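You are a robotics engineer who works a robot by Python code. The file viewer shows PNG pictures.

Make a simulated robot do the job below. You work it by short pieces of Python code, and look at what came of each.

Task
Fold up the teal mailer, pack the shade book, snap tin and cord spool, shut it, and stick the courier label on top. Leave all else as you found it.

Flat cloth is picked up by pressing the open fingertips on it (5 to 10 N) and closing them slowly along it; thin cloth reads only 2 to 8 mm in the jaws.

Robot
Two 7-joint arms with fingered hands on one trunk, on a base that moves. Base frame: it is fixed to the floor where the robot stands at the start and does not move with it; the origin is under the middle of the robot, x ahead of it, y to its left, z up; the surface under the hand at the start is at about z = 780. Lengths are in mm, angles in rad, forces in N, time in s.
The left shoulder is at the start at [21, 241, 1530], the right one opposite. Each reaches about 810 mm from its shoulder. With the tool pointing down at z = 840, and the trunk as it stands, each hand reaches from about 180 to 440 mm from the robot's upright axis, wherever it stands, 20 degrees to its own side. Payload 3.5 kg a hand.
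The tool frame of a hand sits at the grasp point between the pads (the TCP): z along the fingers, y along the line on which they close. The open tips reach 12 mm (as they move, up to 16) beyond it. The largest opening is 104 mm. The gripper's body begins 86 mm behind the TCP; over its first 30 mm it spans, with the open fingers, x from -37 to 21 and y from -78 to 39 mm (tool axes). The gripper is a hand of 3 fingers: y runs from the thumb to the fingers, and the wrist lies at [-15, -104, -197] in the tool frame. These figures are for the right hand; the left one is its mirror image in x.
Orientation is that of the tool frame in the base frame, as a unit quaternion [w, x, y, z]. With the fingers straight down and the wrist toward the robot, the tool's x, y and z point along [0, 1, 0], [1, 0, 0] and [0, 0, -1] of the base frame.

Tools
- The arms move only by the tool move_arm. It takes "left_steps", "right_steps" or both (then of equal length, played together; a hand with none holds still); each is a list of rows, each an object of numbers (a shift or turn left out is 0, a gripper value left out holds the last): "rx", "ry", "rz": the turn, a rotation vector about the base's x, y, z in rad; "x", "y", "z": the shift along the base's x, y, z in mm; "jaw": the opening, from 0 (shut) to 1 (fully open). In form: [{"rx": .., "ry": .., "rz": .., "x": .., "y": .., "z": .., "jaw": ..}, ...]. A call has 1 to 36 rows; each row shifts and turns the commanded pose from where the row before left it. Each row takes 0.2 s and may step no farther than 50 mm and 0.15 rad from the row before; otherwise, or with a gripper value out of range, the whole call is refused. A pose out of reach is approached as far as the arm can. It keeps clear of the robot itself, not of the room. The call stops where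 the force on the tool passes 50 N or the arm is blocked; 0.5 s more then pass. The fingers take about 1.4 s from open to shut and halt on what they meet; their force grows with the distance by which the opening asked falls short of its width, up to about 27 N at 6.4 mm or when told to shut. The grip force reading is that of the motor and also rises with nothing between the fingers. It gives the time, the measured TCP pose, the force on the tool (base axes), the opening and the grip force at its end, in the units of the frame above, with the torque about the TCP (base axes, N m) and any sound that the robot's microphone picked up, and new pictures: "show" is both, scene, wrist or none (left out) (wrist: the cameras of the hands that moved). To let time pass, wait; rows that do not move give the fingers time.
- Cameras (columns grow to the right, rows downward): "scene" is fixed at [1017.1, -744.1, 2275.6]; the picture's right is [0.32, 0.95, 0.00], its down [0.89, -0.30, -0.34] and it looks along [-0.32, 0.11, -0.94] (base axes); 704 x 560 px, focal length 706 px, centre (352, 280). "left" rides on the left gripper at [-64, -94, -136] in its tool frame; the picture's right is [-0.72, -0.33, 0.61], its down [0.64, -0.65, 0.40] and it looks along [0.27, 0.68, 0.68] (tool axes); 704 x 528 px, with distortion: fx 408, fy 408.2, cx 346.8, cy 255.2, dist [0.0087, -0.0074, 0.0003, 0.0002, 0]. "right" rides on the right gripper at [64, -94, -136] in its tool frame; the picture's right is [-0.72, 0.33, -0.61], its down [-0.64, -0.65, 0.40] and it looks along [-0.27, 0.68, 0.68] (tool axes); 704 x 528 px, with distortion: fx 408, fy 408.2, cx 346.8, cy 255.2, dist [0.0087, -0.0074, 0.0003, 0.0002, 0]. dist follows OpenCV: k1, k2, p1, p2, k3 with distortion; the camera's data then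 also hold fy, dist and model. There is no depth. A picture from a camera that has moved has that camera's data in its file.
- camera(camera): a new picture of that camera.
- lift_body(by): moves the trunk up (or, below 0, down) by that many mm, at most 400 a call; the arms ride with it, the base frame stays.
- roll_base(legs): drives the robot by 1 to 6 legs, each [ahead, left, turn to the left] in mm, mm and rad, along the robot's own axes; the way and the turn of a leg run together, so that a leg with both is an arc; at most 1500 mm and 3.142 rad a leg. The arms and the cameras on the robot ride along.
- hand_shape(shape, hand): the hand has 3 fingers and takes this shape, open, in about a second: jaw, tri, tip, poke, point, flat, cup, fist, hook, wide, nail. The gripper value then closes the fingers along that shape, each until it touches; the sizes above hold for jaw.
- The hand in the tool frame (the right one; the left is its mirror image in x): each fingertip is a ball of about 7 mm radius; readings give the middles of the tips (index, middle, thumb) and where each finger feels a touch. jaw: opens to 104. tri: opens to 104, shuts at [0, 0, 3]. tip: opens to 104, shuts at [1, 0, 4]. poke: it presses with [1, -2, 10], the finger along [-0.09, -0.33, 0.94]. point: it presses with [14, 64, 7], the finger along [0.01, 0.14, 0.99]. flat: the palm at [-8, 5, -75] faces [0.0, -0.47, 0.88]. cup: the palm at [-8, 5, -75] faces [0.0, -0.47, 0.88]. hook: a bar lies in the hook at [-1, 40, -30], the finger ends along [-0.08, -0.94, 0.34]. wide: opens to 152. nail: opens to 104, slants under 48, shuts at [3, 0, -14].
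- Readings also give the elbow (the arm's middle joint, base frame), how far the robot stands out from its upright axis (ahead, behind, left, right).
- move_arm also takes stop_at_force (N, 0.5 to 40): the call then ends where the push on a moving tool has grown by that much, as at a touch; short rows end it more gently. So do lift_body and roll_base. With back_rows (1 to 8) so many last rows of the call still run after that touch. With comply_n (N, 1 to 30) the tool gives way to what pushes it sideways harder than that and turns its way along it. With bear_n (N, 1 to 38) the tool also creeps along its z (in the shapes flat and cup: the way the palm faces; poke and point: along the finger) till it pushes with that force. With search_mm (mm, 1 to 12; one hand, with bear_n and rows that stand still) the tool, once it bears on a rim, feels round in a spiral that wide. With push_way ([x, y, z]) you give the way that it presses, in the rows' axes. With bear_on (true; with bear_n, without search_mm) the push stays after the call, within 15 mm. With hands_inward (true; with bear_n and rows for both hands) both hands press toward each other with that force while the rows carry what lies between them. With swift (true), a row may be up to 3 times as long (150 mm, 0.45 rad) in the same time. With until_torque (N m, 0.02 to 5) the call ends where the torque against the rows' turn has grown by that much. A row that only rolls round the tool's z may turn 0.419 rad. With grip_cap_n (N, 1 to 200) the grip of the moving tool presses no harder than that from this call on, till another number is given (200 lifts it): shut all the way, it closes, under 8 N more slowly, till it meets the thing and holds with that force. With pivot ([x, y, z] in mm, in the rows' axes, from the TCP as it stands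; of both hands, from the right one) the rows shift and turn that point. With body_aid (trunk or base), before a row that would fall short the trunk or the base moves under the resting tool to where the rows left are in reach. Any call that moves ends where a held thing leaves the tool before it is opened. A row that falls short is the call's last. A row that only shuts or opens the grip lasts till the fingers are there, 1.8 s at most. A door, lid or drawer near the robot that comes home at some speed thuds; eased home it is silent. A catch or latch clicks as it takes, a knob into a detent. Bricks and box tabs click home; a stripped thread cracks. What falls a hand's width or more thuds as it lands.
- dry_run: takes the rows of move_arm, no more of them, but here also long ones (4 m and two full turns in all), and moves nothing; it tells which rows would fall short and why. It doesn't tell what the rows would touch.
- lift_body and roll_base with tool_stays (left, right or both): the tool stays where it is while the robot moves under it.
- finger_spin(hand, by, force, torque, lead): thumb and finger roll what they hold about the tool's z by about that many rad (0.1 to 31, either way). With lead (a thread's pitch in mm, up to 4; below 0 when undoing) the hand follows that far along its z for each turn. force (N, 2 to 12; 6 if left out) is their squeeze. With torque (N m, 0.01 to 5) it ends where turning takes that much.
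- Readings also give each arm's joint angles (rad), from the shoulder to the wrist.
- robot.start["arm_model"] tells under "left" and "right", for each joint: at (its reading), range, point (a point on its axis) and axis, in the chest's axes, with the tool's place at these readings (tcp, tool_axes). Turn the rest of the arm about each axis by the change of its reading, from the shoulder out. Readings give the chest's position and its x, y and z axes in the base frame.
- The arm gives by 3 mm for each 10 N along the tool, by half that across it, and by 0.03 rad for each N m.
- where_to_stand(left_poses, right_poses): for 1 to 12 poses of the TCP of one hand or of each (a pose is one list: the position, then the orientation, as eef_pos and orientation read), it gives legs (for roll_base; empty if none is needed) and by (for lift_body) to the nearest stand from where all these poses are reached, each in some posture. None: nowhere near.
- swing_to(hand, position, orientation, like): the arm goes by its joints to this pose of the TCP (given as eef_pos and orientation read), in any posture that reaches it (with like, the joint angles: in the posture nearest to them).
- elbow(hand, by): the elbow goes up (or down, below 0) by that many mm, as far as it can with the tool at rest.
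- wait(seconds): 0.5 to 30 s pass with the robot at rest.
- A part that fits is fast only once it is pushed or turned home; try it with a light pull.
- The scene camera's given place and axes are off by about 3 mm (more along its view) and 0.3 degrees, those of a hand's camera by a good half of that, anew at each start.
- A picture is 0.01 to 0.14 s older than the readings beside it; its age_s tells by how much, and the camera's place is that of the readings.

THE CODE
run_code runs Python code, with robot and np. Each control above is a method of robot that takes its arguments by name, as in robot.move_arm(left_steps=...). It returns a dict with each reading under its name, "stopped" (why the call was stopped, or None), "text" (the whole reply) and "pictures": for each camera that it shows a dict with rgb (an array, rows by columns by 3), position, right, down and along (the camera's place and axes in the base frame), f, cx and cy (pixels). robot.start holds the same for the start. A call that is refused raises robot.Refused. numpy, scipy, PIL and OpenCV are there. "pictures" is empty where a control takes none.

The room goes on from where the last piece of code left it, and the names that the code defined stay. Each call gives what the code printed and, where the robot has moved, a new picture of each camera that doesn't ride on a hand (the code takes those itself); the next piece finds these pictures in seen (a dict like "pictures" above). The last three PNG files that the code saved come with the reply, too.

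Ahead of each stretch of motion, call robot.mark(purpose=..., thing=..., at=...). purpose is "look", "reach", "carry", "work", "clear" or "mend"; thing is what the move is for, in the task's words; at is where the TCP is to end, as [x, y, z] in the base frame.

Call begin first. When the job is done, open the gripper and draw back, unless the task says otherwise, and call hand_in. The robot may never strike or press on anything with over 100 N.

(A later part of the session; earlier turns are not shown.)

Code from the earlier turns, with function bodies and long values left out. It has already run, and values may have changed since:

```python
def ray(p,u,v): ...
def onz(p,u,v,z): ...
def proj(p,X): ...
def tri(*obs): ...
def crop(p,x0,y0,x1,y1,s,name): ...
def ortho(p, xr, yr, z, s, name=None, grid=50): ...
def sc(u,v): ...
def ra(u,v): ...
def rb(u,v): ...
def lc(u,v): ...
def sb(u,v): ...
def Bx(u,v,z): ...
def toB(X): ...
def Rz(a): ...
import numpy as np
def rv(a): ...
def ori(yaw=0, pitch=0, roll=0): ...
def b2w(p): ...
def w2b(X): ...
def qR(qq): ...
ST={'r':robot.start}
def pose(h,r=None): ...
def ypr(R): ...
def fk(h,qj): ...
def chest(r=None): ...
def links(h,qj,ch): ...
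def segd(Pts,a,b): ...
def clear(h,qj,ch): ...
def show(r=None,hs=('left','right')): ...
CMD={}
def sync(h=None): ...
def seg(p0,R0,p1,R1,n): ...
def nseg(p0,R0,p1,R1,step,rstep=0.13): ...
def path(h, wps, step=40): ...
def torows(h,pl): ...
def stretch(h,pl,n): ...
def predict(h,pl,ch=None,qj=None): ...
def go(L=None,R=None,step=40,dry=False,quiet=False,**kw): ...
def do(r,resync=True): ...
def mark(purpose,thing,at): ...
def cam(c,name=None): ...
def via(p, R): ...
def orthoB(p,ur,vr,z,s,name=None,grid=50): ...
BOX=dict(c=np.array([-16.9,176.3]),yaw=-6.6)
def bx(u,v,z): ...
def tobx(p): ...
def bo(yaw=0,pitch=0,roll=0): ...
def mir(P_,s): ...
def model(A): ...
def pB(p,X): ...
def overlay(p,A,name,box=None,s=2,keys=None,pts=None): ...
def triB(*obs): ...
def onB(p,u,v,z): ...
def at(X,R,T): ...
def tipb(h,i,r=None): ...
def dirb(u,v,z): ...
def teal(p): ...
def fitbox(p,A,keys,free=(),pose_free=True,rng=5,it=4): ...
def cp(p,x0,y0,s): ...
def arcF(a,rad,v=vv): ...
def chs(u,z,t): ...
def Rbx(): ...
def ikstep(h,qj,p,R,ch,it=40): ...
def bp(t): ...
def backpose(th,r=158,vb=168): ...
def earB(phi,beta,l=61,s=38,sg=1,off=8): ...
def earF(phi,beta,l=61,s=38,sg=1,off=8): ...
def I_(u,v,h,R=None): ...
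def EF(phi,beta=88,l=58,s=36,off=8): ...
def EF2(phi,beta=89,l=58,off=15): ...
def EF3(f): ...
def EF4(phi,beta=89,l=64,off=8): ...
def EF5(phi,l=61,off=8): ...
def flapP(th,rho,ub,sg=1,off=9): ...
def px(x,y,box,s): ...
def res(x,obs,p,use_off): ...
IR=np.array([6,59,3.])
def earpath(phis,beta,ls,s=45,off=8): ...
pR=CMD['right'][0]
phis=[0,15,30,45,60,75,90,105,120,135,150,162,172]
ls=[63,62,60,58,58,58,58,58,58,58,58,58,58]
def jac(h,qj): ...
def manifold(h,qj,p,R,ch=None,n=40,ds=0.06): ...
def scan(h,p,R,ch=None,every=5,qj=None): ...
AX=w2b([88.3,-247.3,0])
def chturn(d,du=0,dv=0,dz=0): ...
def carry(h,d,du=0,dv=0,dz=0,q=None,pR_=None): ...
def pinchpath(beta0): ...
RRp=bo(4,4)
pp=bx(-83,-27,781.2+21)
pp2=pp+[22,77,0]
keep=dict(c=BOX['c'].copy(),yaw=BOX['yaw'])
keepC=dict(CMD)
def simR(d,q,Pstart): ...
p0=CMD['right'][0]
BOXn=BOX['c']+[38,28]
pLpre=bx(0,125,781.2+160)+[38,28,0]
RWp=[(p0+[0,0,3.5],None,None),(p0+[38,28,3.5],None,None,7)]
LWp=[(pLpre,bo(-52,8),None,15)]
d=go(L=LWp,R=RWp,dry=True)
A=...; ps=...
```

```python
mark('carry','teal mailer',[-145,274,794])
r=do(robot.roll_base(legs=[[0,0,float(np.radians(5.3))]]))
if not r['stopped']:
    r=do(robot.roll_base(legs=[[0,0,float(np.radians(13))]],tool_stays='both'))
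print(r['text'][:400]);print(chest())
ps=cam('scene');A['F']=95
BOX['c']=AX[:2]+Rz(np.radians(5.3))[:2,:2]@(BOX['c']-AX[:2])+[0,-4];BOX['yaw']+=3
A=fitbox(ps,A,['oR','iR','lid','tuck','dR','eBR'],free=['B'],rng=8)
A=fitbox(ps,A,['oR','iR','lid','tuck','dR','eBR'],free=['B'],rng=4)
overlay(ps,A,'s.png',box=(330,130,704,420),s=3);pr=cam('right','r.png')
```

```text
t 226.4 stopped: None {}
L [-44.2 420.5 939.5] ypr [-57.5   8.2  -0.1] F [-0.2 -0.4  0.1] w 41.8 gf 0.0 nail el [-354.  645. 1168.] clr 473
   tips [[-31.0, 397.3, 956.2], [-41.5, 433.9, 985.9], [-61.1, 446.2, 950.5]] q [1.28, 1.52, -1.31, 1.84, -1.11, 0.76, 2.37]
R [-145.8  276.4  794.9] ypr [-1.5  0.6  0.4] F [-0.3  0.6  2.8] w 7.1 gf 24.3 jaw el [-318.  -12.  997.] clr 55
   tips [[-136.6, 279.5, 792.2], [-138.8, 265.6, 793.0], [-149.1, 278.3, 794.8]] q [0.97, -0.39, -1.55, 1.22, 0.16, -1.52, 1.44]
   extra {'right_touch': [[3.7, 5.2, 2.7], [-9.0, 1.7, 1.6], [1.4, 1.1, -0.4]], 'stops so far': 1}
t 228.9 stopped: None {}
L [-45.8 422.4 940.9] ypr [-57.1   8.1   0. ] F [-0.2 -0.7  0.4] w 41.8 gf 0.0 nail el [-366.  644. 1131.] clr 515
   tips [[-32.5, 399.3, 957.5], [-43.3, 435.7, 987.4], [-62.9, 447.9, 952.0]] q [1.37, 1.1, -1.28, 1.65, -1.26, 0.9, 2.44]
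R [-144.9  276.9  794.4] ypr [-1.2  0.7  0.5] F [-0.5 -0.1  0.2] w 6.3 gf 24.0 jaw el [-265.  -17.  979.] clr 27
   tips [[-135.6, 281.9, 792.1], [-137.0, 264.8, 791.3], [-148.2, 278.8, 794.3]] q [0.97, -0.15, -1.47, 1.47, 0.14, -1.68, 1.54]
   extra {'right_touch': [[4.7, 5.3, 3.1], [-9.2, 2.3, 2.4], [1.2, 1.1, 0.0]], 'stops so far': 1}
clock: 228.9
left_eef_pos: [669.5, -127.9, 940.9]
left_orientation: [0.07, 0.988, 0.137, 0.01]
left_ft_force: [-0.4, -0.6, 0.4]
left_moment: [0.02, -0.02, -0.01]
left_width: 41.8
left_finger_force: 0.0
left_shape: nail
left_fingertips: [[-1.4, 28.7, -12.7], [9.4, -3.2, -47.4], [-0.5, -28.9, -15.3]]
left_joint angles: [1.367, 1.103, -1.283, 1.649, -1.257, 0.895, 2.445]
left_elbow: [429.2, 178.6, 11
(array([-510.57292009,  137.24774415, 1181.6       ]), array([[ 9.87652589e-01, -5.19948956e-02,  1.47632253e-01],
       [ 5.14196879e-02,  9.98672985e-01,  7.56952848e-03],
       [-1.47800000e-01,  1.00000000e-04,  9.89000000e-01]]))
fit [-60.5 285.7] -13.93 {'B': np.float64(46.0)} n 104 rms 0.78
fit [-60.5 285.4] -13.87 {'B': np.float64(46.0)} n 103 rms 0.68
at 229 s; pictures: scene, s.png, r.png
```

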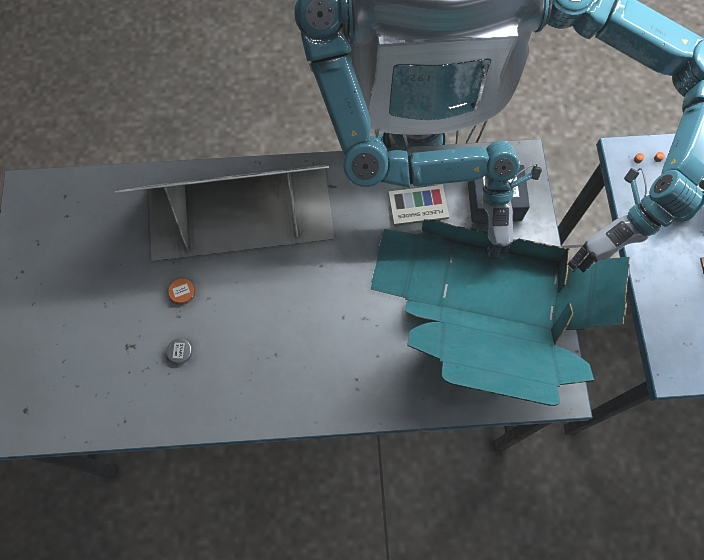

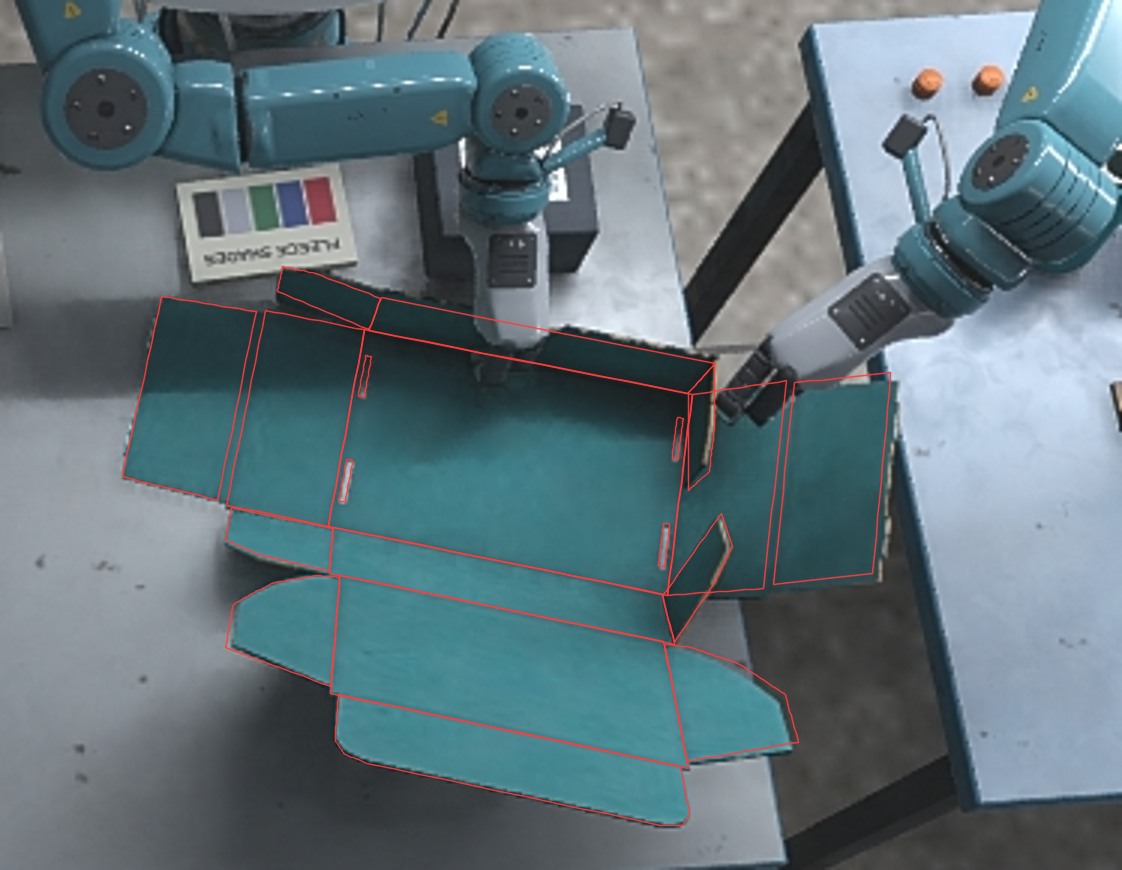

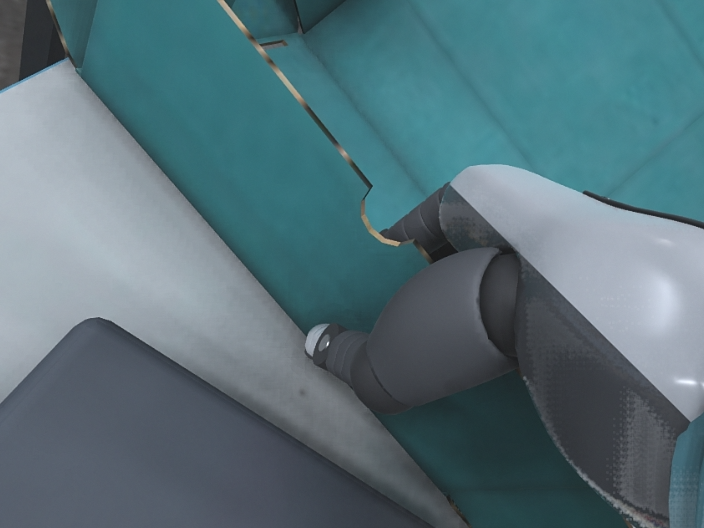

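```python
AX=w2b([88.3,-247.3,0])
print('now');scan('right',*CMD['right'],every=4)
p0,R0_=CMD['right']
print('lifted');scan('right',p0+[8,0,92],R0_,every=4)
m=manifold('right',ST['r']['right_joint angles'],p0,R0_)
qh=max(m,key=lambda x:x[0][0])[0];keepC=dict(CMD);simR(0,qh,(p0,R0_));CMD.update(keepC)
```

```text
now
  el [-213.   42. 1159.] wr [-252.  262.  990.] clr 115 e 0 [ 1.71 -0.37 -2.23  1.47  0.97 -1.23  2.23]
  el [-207.   25. 1132.] wr [-252.  262.  990.] clr 89 e 0 [ 1.61 -0.3  -2.12  1.47  0.86 -1.33  2.15]
  el [-207.   10. 1104.] wr [-252.  262.  990.] clr 64 e 0 [ 1.5  -0.24 -2.01  1.47  0.75 -1.43  2.06]
  el [-2.120e+02 -1.000e+00  1.075e+03] wr [-252.  262.  990.] clr 42 e 0 [ 1.39 -0.2  -1.9   1.47  0.63 -1.51  1.96]
  el [-221.  -10. 1047.] wr [-252.  262.  990.] clr 29 e 0 [ 1.27 -0.17 -1.78  1.47  0.5  -1.57  1.86]
  el [-235.  -15. 1021.] wr [-252.  262.  990.] clr 24 e 0 [ 1.16 -0.15 -1.67  1.47  0.37 -1.62  1.75]
  el [-252.  -18.  996.] wr [-252.  262.  990.] clr 24 e 0 [ 1.05 -0.15 -1.56  1.47  0.24 -1.66  1.63]
  el [-272.  -16.  974.] wr [-252.  262.  990.] clr 28 e 0 [ 0.94 -0.15 -1.44  1.47  0.11 -1.68  1.51]
  el [-294.  -12.  956.] wr [-252.  262.  990.] clr 36 e 0 [ 0.83 -0.17 -1.33  1.47 -0.03 -1.69  1.4 ]
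  el [-318.   -5.  940.] wr [-252.  262.  990.] clr 48 e 0 [ 0.72 -0.21 -1.22  1.47 -0.16 -1.67  1.28]
  el [-344.    5.  929.] wr [-252.  262.  990.] clr 65 e 0 [ 0.61 -0.25 -1.11  1.47 -0.3  -1.65  1.16]
  el [-371.   18.  922.] wr [-252.  262.  990.] clr 86 e 0 [ 0.51 -0.31 -1.01  1.47 -0.43 -1.6   1.04]
  el [-397.   34.  920.] wr [-252.  262.  990.] clr 112 e 0 [ 0.41 -0.37 -0.9   1.47 -0.56 -1.54  0.93]
  el [-397.   34.  920.] wr [-252.  262.  990.] clr 112 e 0 [ 0.41 -0.37 -0.9   1.47 -0.56 -1.54  0.93]
lifted
  el [-223.   42. 1254.] wr [-244.  262. 1082.] clr 171 e 0 [ 2.06 -0.37 -2.17  1.61  1.24 -1.15  2.21]
  el [-208.   26. 1227.] wr [-244.  262. 1082.] clr 148 e 0 [ 1.94 -0.3  -2.08  1.61  1.14 -1.28  2.15]
  el [-198.   11. 1197.] wr [-244.  262. 1082.] clr 123 e 0 [ 1.82 -0.24 -1.98  1.61  1.03 -1.4   2.09]
  el [-193.   -0. 1166.] wr [-244.  262. 1082.] clr 96 e 0 [ 1.7  -0.2  -1.88  1.61  0.92 -1.51  2.01]
  el [-194.   -8. 1133.] wr [-244.  262. 1082.] clr 70 e 0 [ 1.58 -0.17 -1.77  1.61  0.8  -1.61  1.92]
  el [-199.  -13. 1102.] wr [-244.  262. 1082.] clr 46 e 0 [ 1.46 -0.15 -1.67  1.61  0.68 -1.7   1.83]
  el [-209.  -15. 1072.] wr [-244.  262. 1082.] clr 29 e 0 [ 1.35 -0.15 -1.56  1.61  0.55 -1.77  1.72]
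  el [-222.  -14. 1044.] wr [-244.  262. 1082.] clr 25 e 0 [ 1.23 -0.15 -1.46  1.61  0.42 -1.83  1.61]
  el [-238.  -10. 1018.] wr [-244.  262. 1082.] clr 30 e 0 [ 1.12 -0.17 -1.36  1.61  0.28 -1.87  1.5 ]
  el [-257.   -4.  996.] wr [-244.  262. 1082.] clr 38 e 0 [ 1.01 -0.2  -1.27  1.61  0.13 -1.9   1.37]
  el [-279.    5.  977.] wr [-244.  262. 1082.] clr 49 e 0 [ 0.9  -0.24 -1.18  1.61 -0.01 -1.9   1.25]
  el [-302.   16.  962.] wr [-244.  262. 1082.] clr 64 e 0 [ 0.8  -0.28 -1.09  1.61 -0.16 -1.89  1.12]
  el [-327.   29.  951.] wr [-244.  262. 1082.] clr 83 e 0 [ 0.7  -0.34 -1.    1.61 -0.3  -1.86  1.  ]
  el [-340.   37.  947.] wr [-244.  262. 1082.] clr 94 e 0 [ 0.65 -0.37 -0.96  1.61 -0.37 -1.84  0.94]
right pred clr [129, 136, 143, 138, 134, 132, 119, 106, 87, 70, 71, 85, 103, 112, 110, 105, 99, 104, 113, 123, 132, 137, 132, 128, 127, 127, 130, 128, 116, 103, 99, 91, 84, 77, 69] maxerr 0 elbow [-176. -114. 1175.] q [ 1.76  0.17 -2.19  1.58  0.83 -0.59  1.3 ] sh-wr 449
at 229 s; pictures: none, as the robot has not moved
```

```python
mark('reach','mailer back right ear',CMD['right'][0])
r=do(robot.elbow(hand='right',by=165))
mark('reach','mailer base',CMD['left'][0])
r=robot.hand_shape(shape='jaw',hand='left');ST['r']=r;sync()
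p0,R0_=CMD['right']
mark('clear','mailer front wall',p0+[6,0,92])
r=go(R=[(p0+[1,0,1],None,0.3),(p0+[2,0,2],None,0.3),(p0+[4,0,45],None,0.3,22),(p0+[8,0,92],None,0.5,25)])
show(r,('left',))
ps=cam('scene');A['F']=78
A=fitbox(ps,A,['oR','iR','lid','tuck','dR','eBR','iL'],free=['B','oL'],rng=5)
overlay(ps,A,'s.png',box=(330,130,704,420),s=3);pr=cam('right');overlay(pr,A,'r.png',s=1.3)
```

```text
t 230.6 stopped: None {}
L [-45.7 422.3 940.7] ypr [-57.1   8.1  -0.1] F [-0.4 -0.4  0.2] w 41.8 gf 0.1 nail el [-366.  642. 1130.] clr 515
   tips [[-32.3, 399.2, 957.3], [-43.1, 435.7, 987.2], [-62.8, 447.9, 951.8]] q [1.37, 1.1, -1.28, 1.65, -1.26, 0.9, 2.45]
R [-144.7  276.9  794.2] ypr [-1.2  0.7  0.5] F [-0.   0.4 -0.6] w 6.5 gf 23.8 jaw el [-211.   38. 1148.] clr 106
   tips [[-135.1, 281.3, 791.4], [-136.8, 264.9, 791.1], [-147.7, 279.1, 794.2]] q [1.68, -0.34, -2.19, 1.48, 0.93, -1.28, 2.2]
   extra {'right_touch': [[4.8, 5.2, 2.7], [-10.4, 1.4, 3.4], [1.5, 1.2, 0.2]], 'stops so far': 1}
t 233.3 stopped: None {}
R [-137.4  276.7  887.7] ypr [-1.1  0.6  0.6] F [ 0.2 -0.8  0.4] w 50.8 gf 0.1 jaw el [-197.   -6. 1143.] clr 78
   tips [[-103.7, 282.2, 883.9], [-105.1, 264.8, 883.6], [-171.2, 277.7, 884.2]] q [1.62, -0.18, -1.8, 1.62, 0.84, -1.59, 1.95]
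   extra {"right joints allow a turn about the tool's z of": [0.698, -1.396], 'stops so far': 1}
t 233.3 stopped: None {}
L [-45.6 422.4 940.5] ypr [-57.1   8.1  -0.1] F [-0.3 -0.3  0.6] w 102.6 gf 0.2 jaw el [-364.  643. 1128.] clr 515
   tips [[-19.2, 372.6, 944.5], [-4.6, 378.8, 944.9], [-77.3, 472.3, 931.4]] q [1.37, 1.1, -1.28, 1.65, -1.26, 0.9, 2.45]
   extra {"right joints allow a turn about the tool's z of": [0.698, -1.396], 'stops so far': 1}
fit [-58.2 288. ] -13.0 {'B': np.float64(48.7), 'oL': np.float64(42.8)} n 117 rms 0.68
at 233 s; pictures: scene, s.png, r.png
```

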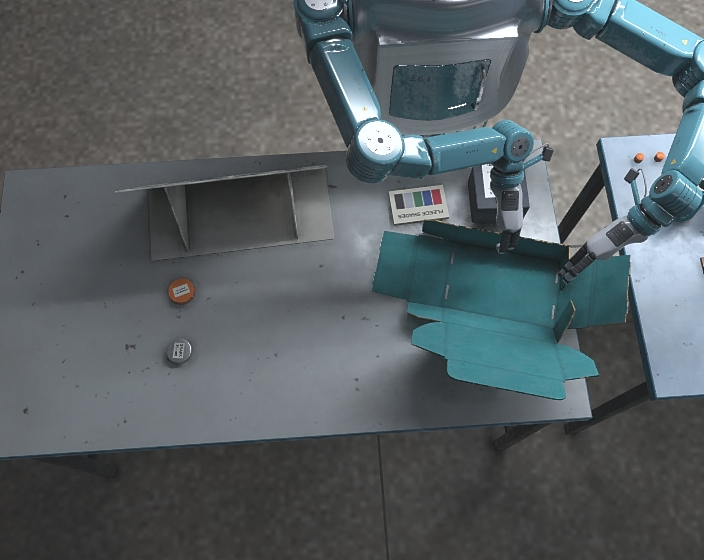

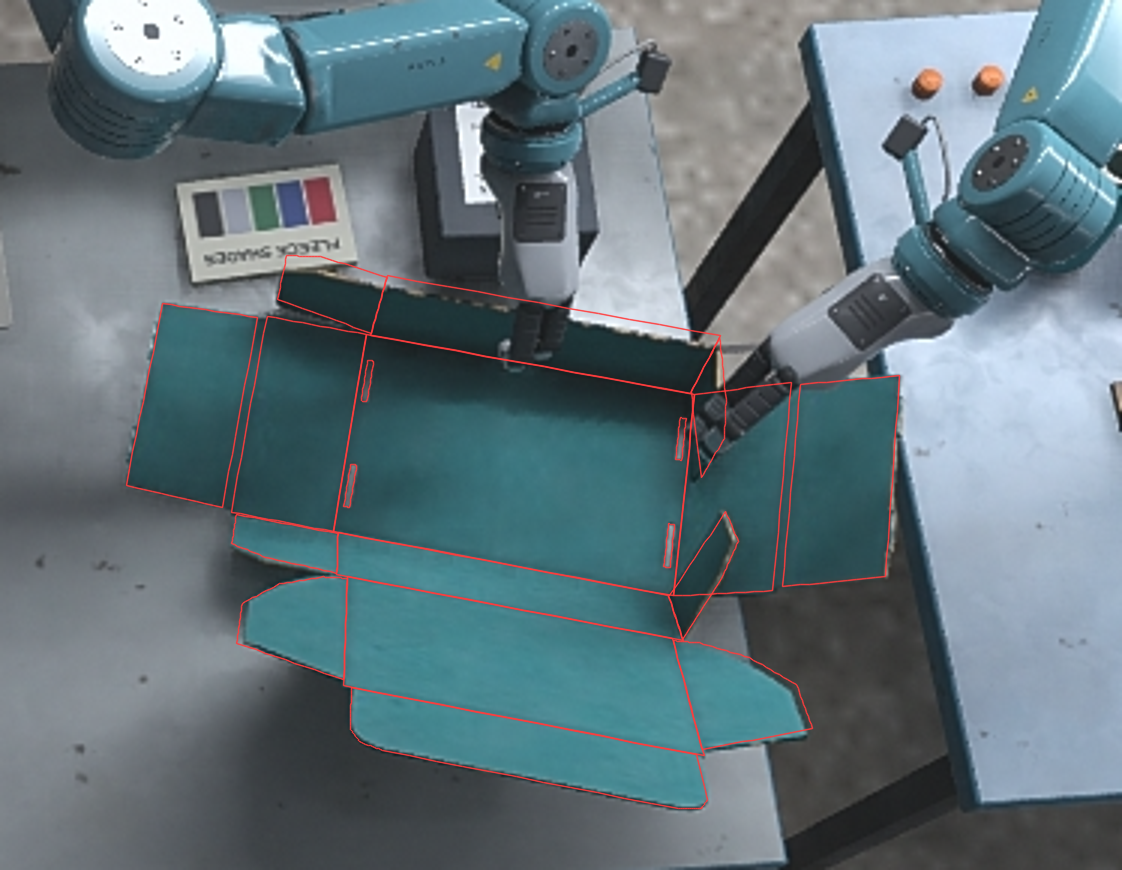

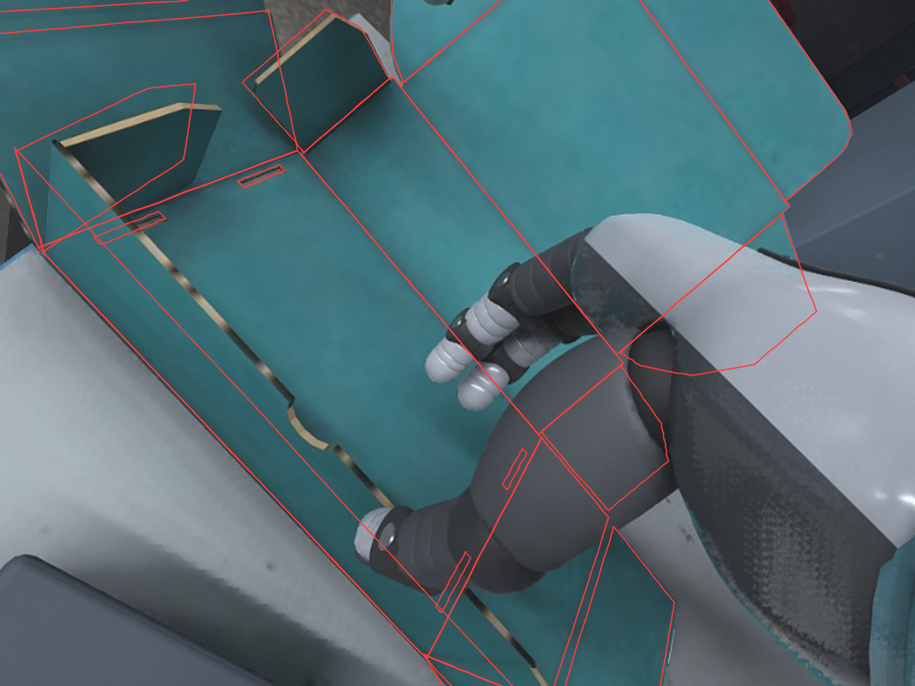

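```python
A['F']=85
qq=np.array([1.68,-0.34,-2.19,1.48,0.93,-1.28,2.2]);pa=np.array([-144.7,276.9,794.2])
for f in np.linspace(0,1,10): qq,e=ikstep('right',qq,pa+f*(CMD['right'][0]-pa),CMD['right'][1],chest())
print('min-norm would give',qq.round(2),links('right',qq,chest())['el'].round())
RR0=bo(-5,8);top=at(bx(141,-186,781.2+100),RR0,IR)
RLh=bo(-42,0);pLh=bx(0,55,781.2+22)
LW=[(bx(-5,75,781.2+120),RLh,None,20),(pLh,RLh,None,20)]
RW=[(top,RR0,1.0,28)]
go(L=LW,R=RW,dry=True)
```

```text
min-norm would give [ 1.87 -0.26 -2.02  1.61  1.08 -1.35  2.11] [-201.   17. 1210.]
left pred clr [511, 498, 482, 466, 465, 464, 463, 464, 464, 465] maxerr 0 elbow [-312.  592. 1080.] q [ 1.26  0.83 -1.49  1.57 -1.67  0.7   2.78] sh-wr 451
right pred clr [70, 65, 61, 59, 58, 59, 60, 58, 55, 52] maxerr 0 elbow [-180. -148. 1153.] q [ 1.67  0.29 -1.91  1.78  0.7  -1.54  2.02] sh-wr 411
10 rows; every row is in reach
left fingertips at the last pose, as now bent (base frame): [[658.0, -261.0, 800.0], [675.0, -259.0, 800.0], [628.0, -149.0, 803.0]]
right fingertips at the last pose, as now bent (base frame): [[625.0, -469.0, 878.0], [615.0, -483.0, 878.0], [567.0, -436.0, 870.0]]
at 233 s; pictures: scene
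```

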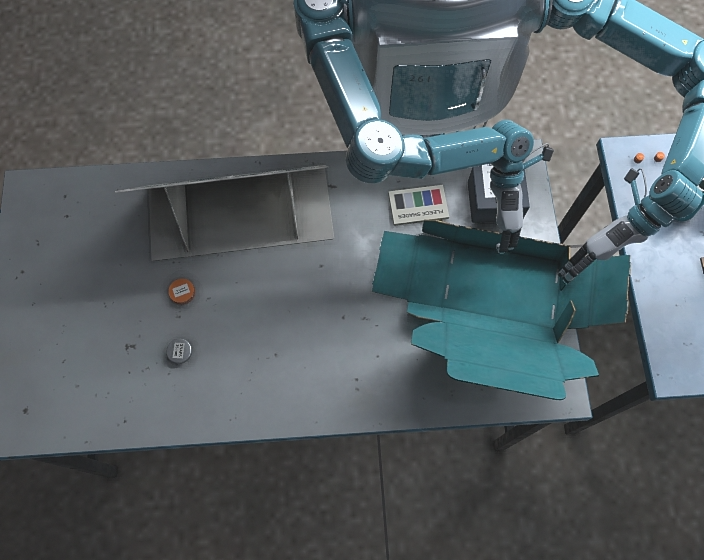

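```python
mark('reach','mailer base and back right ear',pLh)
r=go(L=LW,R=RW)
mark('work','mailer base (hold down)',pLh-[0,0,10])
r=go(L=[(pLh-[0,0,5],None,None),(None,None,None),(None,None,None),(None,None,None)],bear_n=20,bear_on=True,push_way=[0,0,-1])
print(r.get('left_touch'))
scan('right',*CMD['right'],every=4)
ps=cam('scene')
A=fitbox(ps,A,['oR','iR','lid','tuck','dR','iL'],free=['B','oL'],rng=5)
overlay(ps,A,'s.png',box=(330,130,704,420),s=3);pr=cam('right');overlay(pr,A,'r.png',s=1.3)
```

```text
t 236.3 stopped: None {}
L [-44.8 340.4 803.6] ypr [-55.    0.1  -0.1] F [ 0.   0.2 -1. ] w 102.6 gf 0.1 jaw el [-311.  592. 1076.] clr 466
   tips [[-16.7, 291.5, 799.7], [-2.2, 298.2, 799.8], [-78.7, 389.7, 802.8]] q [1.24, 0.82, -1.46, 1.57, -1.67, 0.71, 2.77]
R [-20.4  88.3 875.2] ypr [-18.2   7.8  -0.1] F [0.4 0.4 0.5] w 96.7 gf 0.0 jaw el [-183. -157. 1124.] clr 32
   tips [[36.2, 75.8, 880.1], [32.5, 59.5, 879.6], [-76.1, 106.4, 865.9]] q [1.56, 0.32, -1.78, 1.77, 0.62, -1.61, 1.93]
   extra {"left joints allow a turn about the tool's z of": [1.571, 0.0], "right joints allow a turn about the tool's z of": [1.745, -1.396], 'stops so far': 1}
t 237.7 stopped: None {}
L [-42.2 339.6 792.1] ypr [-54.9   1.8   0.3] F [-4.1  3.5 16.3] w 96.0 gf 0.0 jaw el [-318.  590. 1070.] clr 468
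   tips [[-13.9, 290.6, 789.8], [-1.0, 298.0, 791.0], [-77.0, 389.3, 789.5]] q [1.2, 0.81, -1.45, 1.54, -1.66, 0.66, 2.72]
   extra {'left_mean force': [-2.4, 2.89, 13.42], 'left_still pressing with': 20, 'left_touch': [None, [9.0, 60.0, 11.5], [0.3, -60.9, 7.3]], 'right_mean force': [-0.08, -0.08, 0.35], "left joints allow a turn about the tool's z of": [1.396, -0.175], 'stops so far': 1}
[None, [9.0, 60.0, 11.5], [0.3, -60.9, 7.3]]
  el [-200.  -47. 1280.] wr [-150.  114. 1057.] clr 136 e 0 [ 2.14 -0.08 -2.53  1.76  1.08 -1.02  2.44]
  el [-190.  -75. 1259.] wr [-150.  114. 1057.] clr 122 e 0 [ 2.06  0.03 -2.41  1.76  1.01 -1.15  2.36]
  el [-183. -100. 1235.] wr [-150.  114. 1057.] clr 106 e 0 [ 1.96  0.12 -2.29  1.76  0.94 -1.26  2.27]
  el [-180. -121. 1207.] wr [-150.  114. 1057.] clr 88 e 0 [ 1.86  0.19 -2.16  1.76  0.86 -1.37  2.19]
  el [-180. -137. 1178.] wr [-150.  114. 1057.] clr 68 e 0 [ 1.76  0.25 -2.03  1.76  0.77 -1.46  2.1 ]
  el [-183. -149. 1148.] wr [-150.  114. 1057.] clr 48 e 0 [ 1.64  0.3  -1.89  1.76  0.69 -1.54  2.  ]
  el [-189. -157. 1118.] wr [-150.  114. 1057.] clr 27 e 0 [ 1.53  0.33 -1.75  1.76  0.59 -1.62  1.9 ]
  el [-198. -160. 1088.] wr [-150.  114. 1057.] clr -3 e 0 [ 1.41  0.34 -1.61  1.76  0.49 -1.68  1.8 ]
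  el [-208. -160. 1060.] wr [-150.  114. 1057.] clr -33 e 0 [ 1.29  0.33 -1.47  1.76  0.39 -1.73  1.69]
  el [-221. -156. 1033.] wr [-150.  114. 1057.] clr -46 e 0 [ 1.18  0.32 -1.34  1.76  0.28 -1.77  1.58]
  el [-235. -148. 1008.] wr [-150.  114. 1057.] clr -48 e 0 [ 1.07  0.28 -1.21  1.76  0.17 -1.8   1.46]
  el [-251. -137.  984.] wr [-150.  114. 1057.] clr -44 e 0 [ 0.96  0.24 -1.08  1.76  0.05 -1.81  1.34]
  el [-269. -122.  964.] wr [-150.  114. 1057.] clr -44 e 0 [ 0.87  0.18 -0.96  1.76 -0.07 -1.81  1.22]
  el [-287. -103.  946.] wr [-150.  114. 1057.] clr -37 e 0 [ 0.78  0.11 -0.84  1.76 -0.19 -1.79  1.09]
  el [-307.  -82.  932.] wr [-150.  114. 1057.] clr -24 e 0 [ 0.69  0.03 -0.73  1.76 -0.31 -1.76  0.97]
  el [-327.  -57.  922.] wr [-150.  114. 1057.] clr 3 e 0 [ 0.62 -0.07 -0.62  1.76 -0.43 -1.71  0.84]
  el [-342.  -36.  918.] wr [-150.  114. 1057.] clr 26 e 0 [ 0.56 -0.15 -0.55  1.76 -0.52 -1.67  0.75]
fit [-58.6 288.1] -12.99 {'B': np.float64(48.6), 'oL': np.float64(42.2)} n 108 rms 0.77
at 240 s; pictures: scene, s.png, r.png
```

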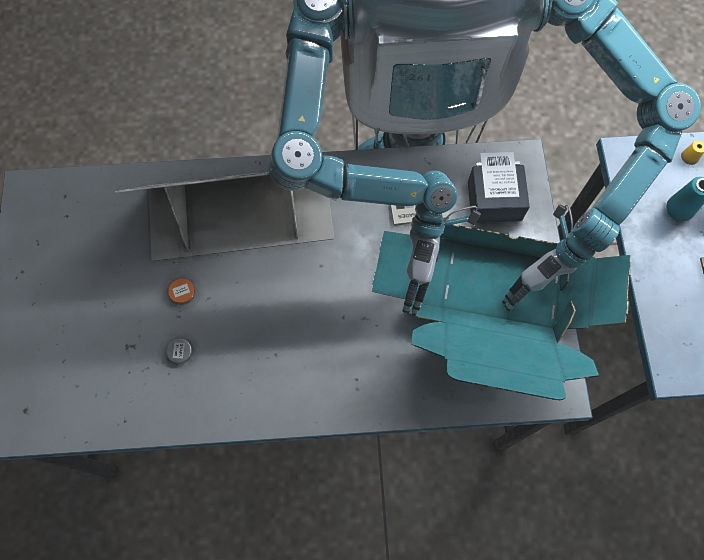

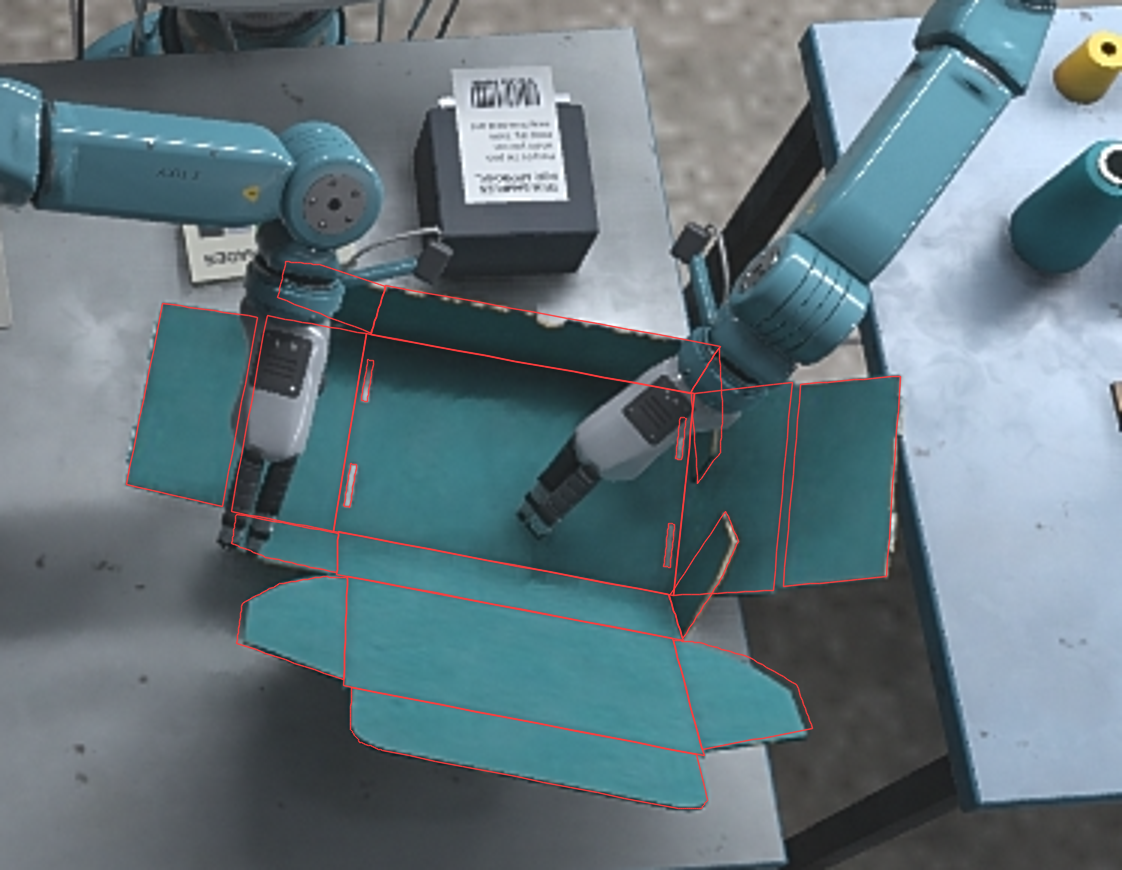

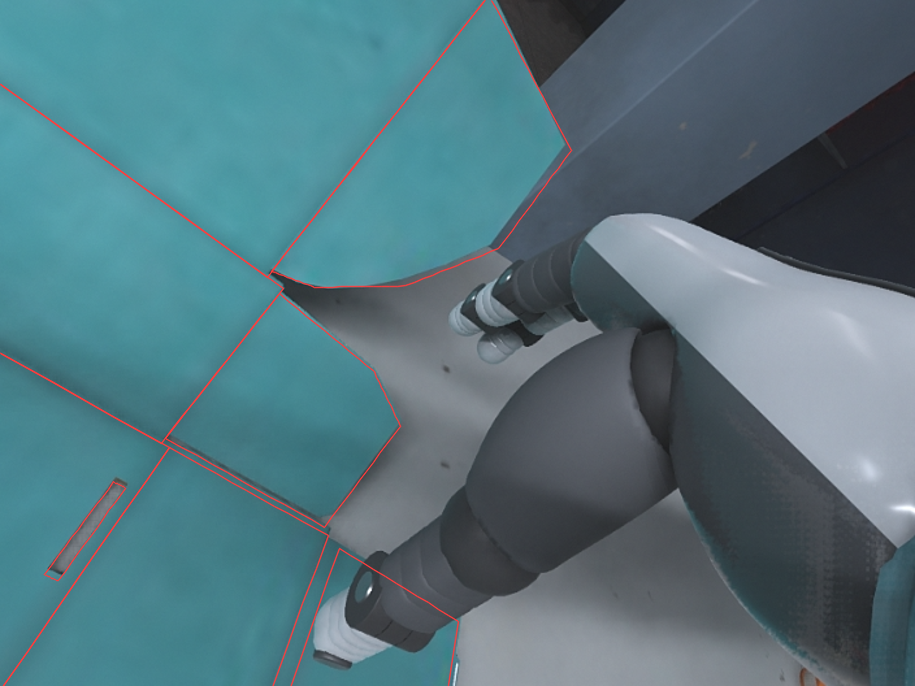

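```python
pB0=at(bx(137,-186,781.2+28),RR0,IR)
mark('reach','mailer back right ear',pB0)
r=robot.elbow(hand='right',by=125);ST['r']=r;show(r,('right',))
RW=[(pB0,RR0,None,25)]
predict('right',path('right',RW))
r=go(R=RW)
print(tipb('right',0),tipb('right',1),tipb('right',2))
pr=cam('right');overlay(pr,A,'r.png',s=1.3)
```

```text
t 241.9 stopped: None {}
R [-22.8  88.6 876.5] ypr [-18.2   8.   -0. ] F [-1.1  1.  -0.6] w 96.7 gf 0.0 jaw el [-183.  -83. 1252.] clr 119
   tips [[33.7, 76.0, 881.6], [30.0, 59.8, 881.1], [-78.5, 106.7, 867.1]] q [2.03, 0.05, -2.38, 1.76, 1.0, -1.18, 2.34]
   extra {'left_still pressing with': 20, 'left_touch': [None, [8.5, 63.1, 10.8], [-2.6, -63.3, 7.9]], 'stops so far': 1}
right pred clr [106, 95, 84] maxerr 0 elbow [-181.  -65. 1197.] q [ 1.85 -0.01 -2.45  1.64  0.87 -1.16  2.42] sh-wr 439
t 243.1 stopped: None {}
R [-24.8  87.1 808.7] ypr [-18.3   8.5  -0. ] F [ 5.  -2.5  4.2] w 95.8 gf 0.0 jaw el [-176.  -95. 1173.] clr 62
   tips [[38.9, 72.7, 818.7], [29.0, 58.2, 813.1], [-81.2, 105.6, 798.6]] q [1.75, 0.09, -2.29, 1.65, 0.78, -1.29, 2.31]
   extra {'left_still pressing with': 20, 'left_touch': [None, [8.9, 61.8, 10.7], [-2.5, -63.6, 7.6]], 'right_touch': [[8.0, 60.8, 0.9], [-8.4, 55.9, 5.3], None], "right joints allow a turn about the tool's z of": [1.745, -1.396], 'stops so far': 1}
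[ 143.4 -187.9  818.7] [ 137.  -204.3  813.1] [  19.1 -182.8  798.6]
at 243 s; pictures: scene, r.png
```

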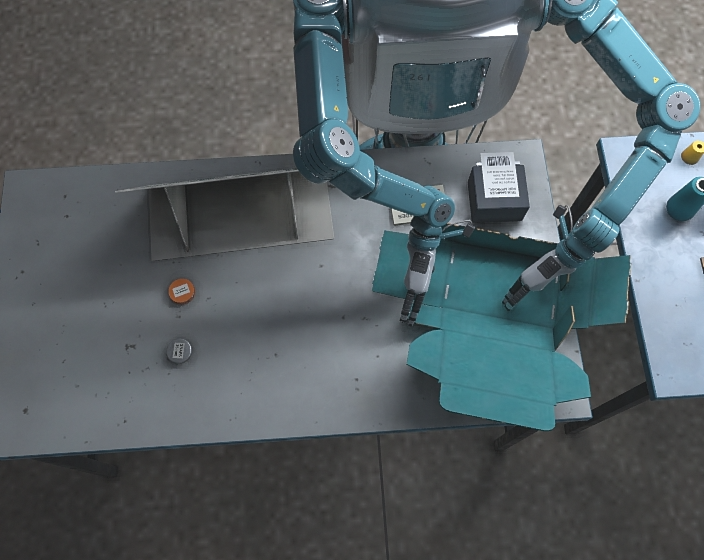

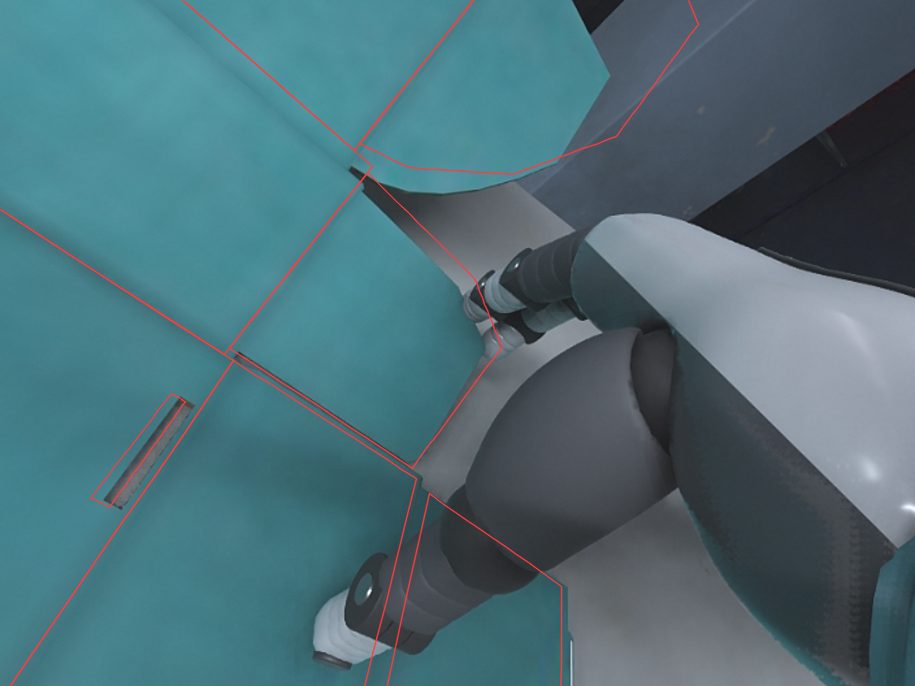

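```python
ps=cam('scene');A['B']=35
A=fitbox(ps,A,['oR','iR','lid','tuck','dR','iL'],free=['B','lid'],rng=10)
A=fitbox(ps,A,['oR','iR','lid','tuck','dR','iL'],free=['B','lid','dR'],rng=4)
overlay(ps,A,'s.png',box=(330,160,704,450),s=3)
T=[bx(*tipb('right',i)) for i in range(3)]
overlay(pr,A,'r.png',box=(200,80,500,380),s=3.5,pts=T)
print(np.array([tobx(x)-[0,0,781.2] for x in model(A)['eBR']]).round(1));print(np.array([tobx(x)-[0,0,781.2] for x in model(A)['dR']]).round(1))
```

```text
fit [-61.7 290.8] -14.52 {'B': np.float64(30.4), 'lid': np.float64(-1.0)} n 104 rms 1.22
fit [-61.  290.3] -14.46 {'B': np.float64(24.3), 'lid': np.float64(7.3), 'dR': np.float64(7.3)} n 107 rms 0.86
[[  83.3 -122.5    1. ]
 [  83.3 -199.     1. ]
 [ 133.9 -199.    23.9]
 [ 145.7 -174.    29.2]
 [ 148.9 -122.5   30.7]]
[[ 153.7 -115.    33.3]
 [ 156.9 -131.9   37.7]
 [ 175.3 -161.6   53.5]
 [ 207.8 -185.4   77. ]
 [ 257.3 -185.4  107.4]
 [ 279.9 -115.   110.7]]
at 245 s; pictures: s.png, r.png
```

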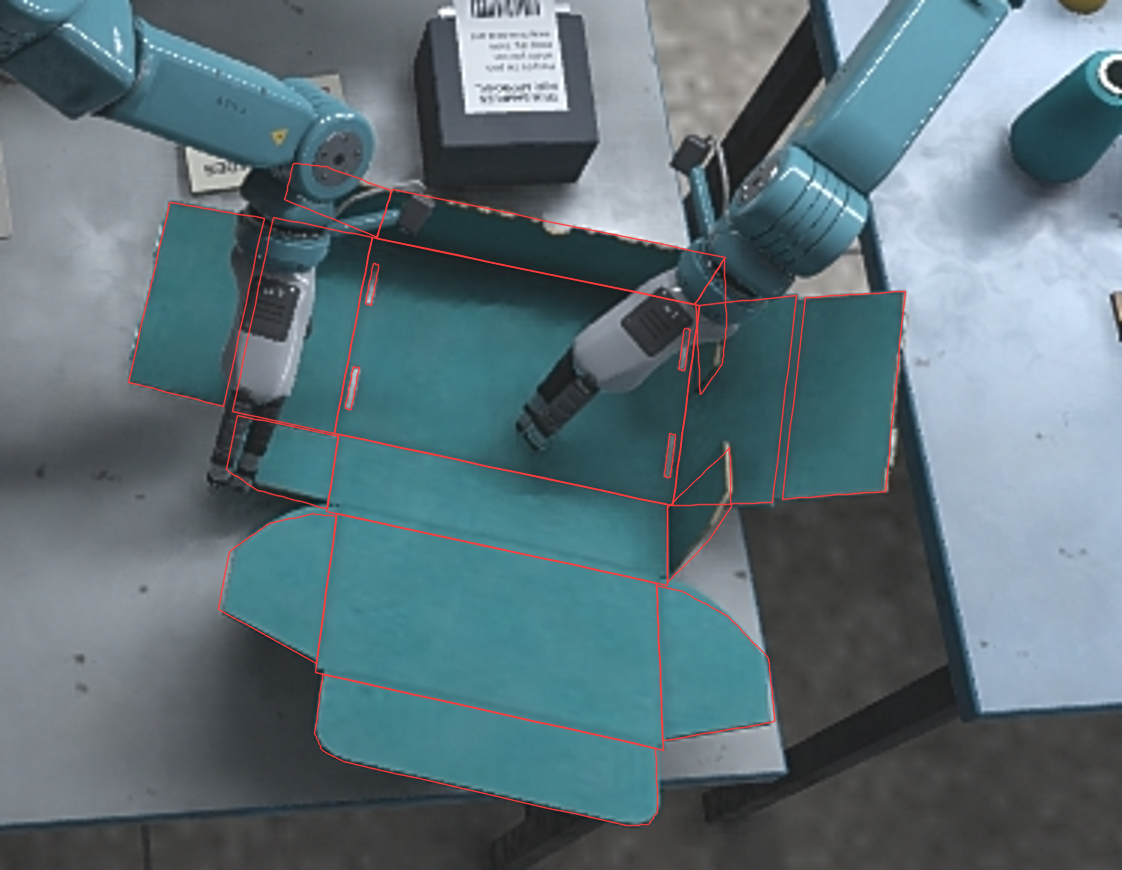

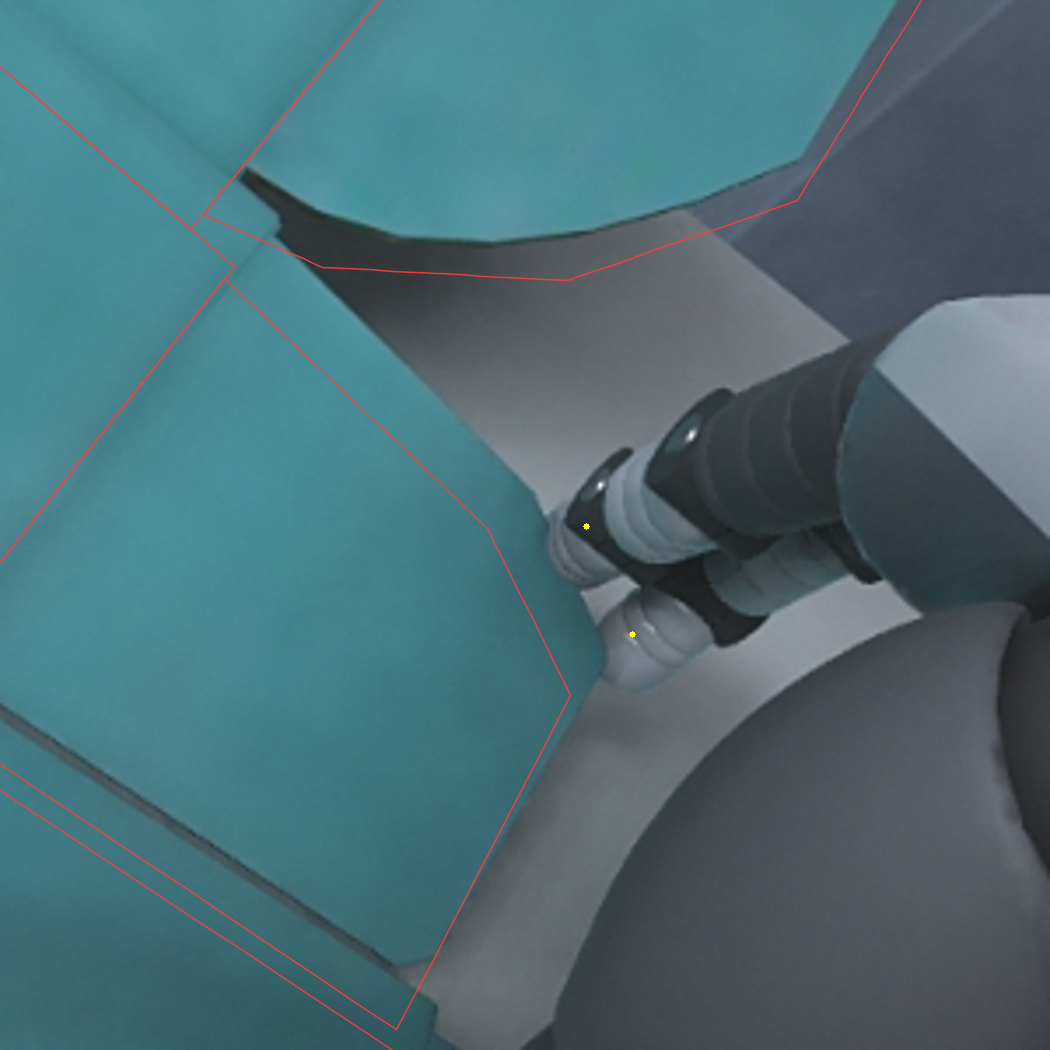

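```python
RR0=bo(-4,0)
pB1=at(bx(150,-187,781.2+25),RR0,IR)
mark('mend','mailer back right ear',pB1)
RW=[(CMD['right'][0]+dirb(11,-1,0),None,None),(pB1,RR0,None)]
predict('right',path('right',RW))
r=go(R=RW)
print(tipb('right',0),tipb('right',1),tipb('right',2))
ps=cam('scene');A.update(B=40,lid=-2,dR=0)
A=fitbox(ps,A,['oR','iR','lid','tuck','dR','iL'],free=['B'],rng=10)
A=fitbox(ps,A,['oR','iR','lid','tuck','dR','iL'],free=['B'],rng=4)
overlay(ps,A,'s.png',box=(330,160,704,450),s=3)
pr=cam('right');overlay(pr,A,'r.png',s=1.5,pts=[bx(*tipb('right',i)) for i in range(3)])
```

```text
right pred clr [60, 63, 66] maxerr 0 elbow [-178. -111. 1178.] q [ 1.77  0.15 -2.25  1.59  0.92 -1.16  2.15] sh-wr 447
t 246.7 stopped: None {}
R [-18.   82.1 812.3] ypr [-19.    0.8  -0. ] F [ 5.4 -4.3  3.3] w 95.2 gf 0.1 jaw el [-180. -120. 1162.] clr 56
   tips [[34.4, 71.2, 809.1], [34.3, 52.4, 809.9], [-73.6, 101.3, 810.5]] q [1.72, 0.2, -2.16, 1.61, 0.87, -1.24, 2.11]
   extra {'left_still pressing with': 20, 'left_touch': [None, [8.4, 61.1, 11.3], [-3.8, -63.8, 8.0]], 'right_touch': [[8.8, 49.2, 1.5], None, None], "right joints allow a turn about the tool's z of": [1.571, -1.222], 'stops so far': 1}
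[ 147.1 -188.4  809.1] [ 151.7 -206.6  809.9] [  35.  -186.2  810.5]
fit [-61.3 290.6] -14.48 {'B': np.float64(29.5)} n 96 rms 1.46
fit [-61.1 290.7] -14.51 {'B': np.float64(29.2)} n 106 rms 0.76
at 249 s; pictures: scene, s.png, r.png
```

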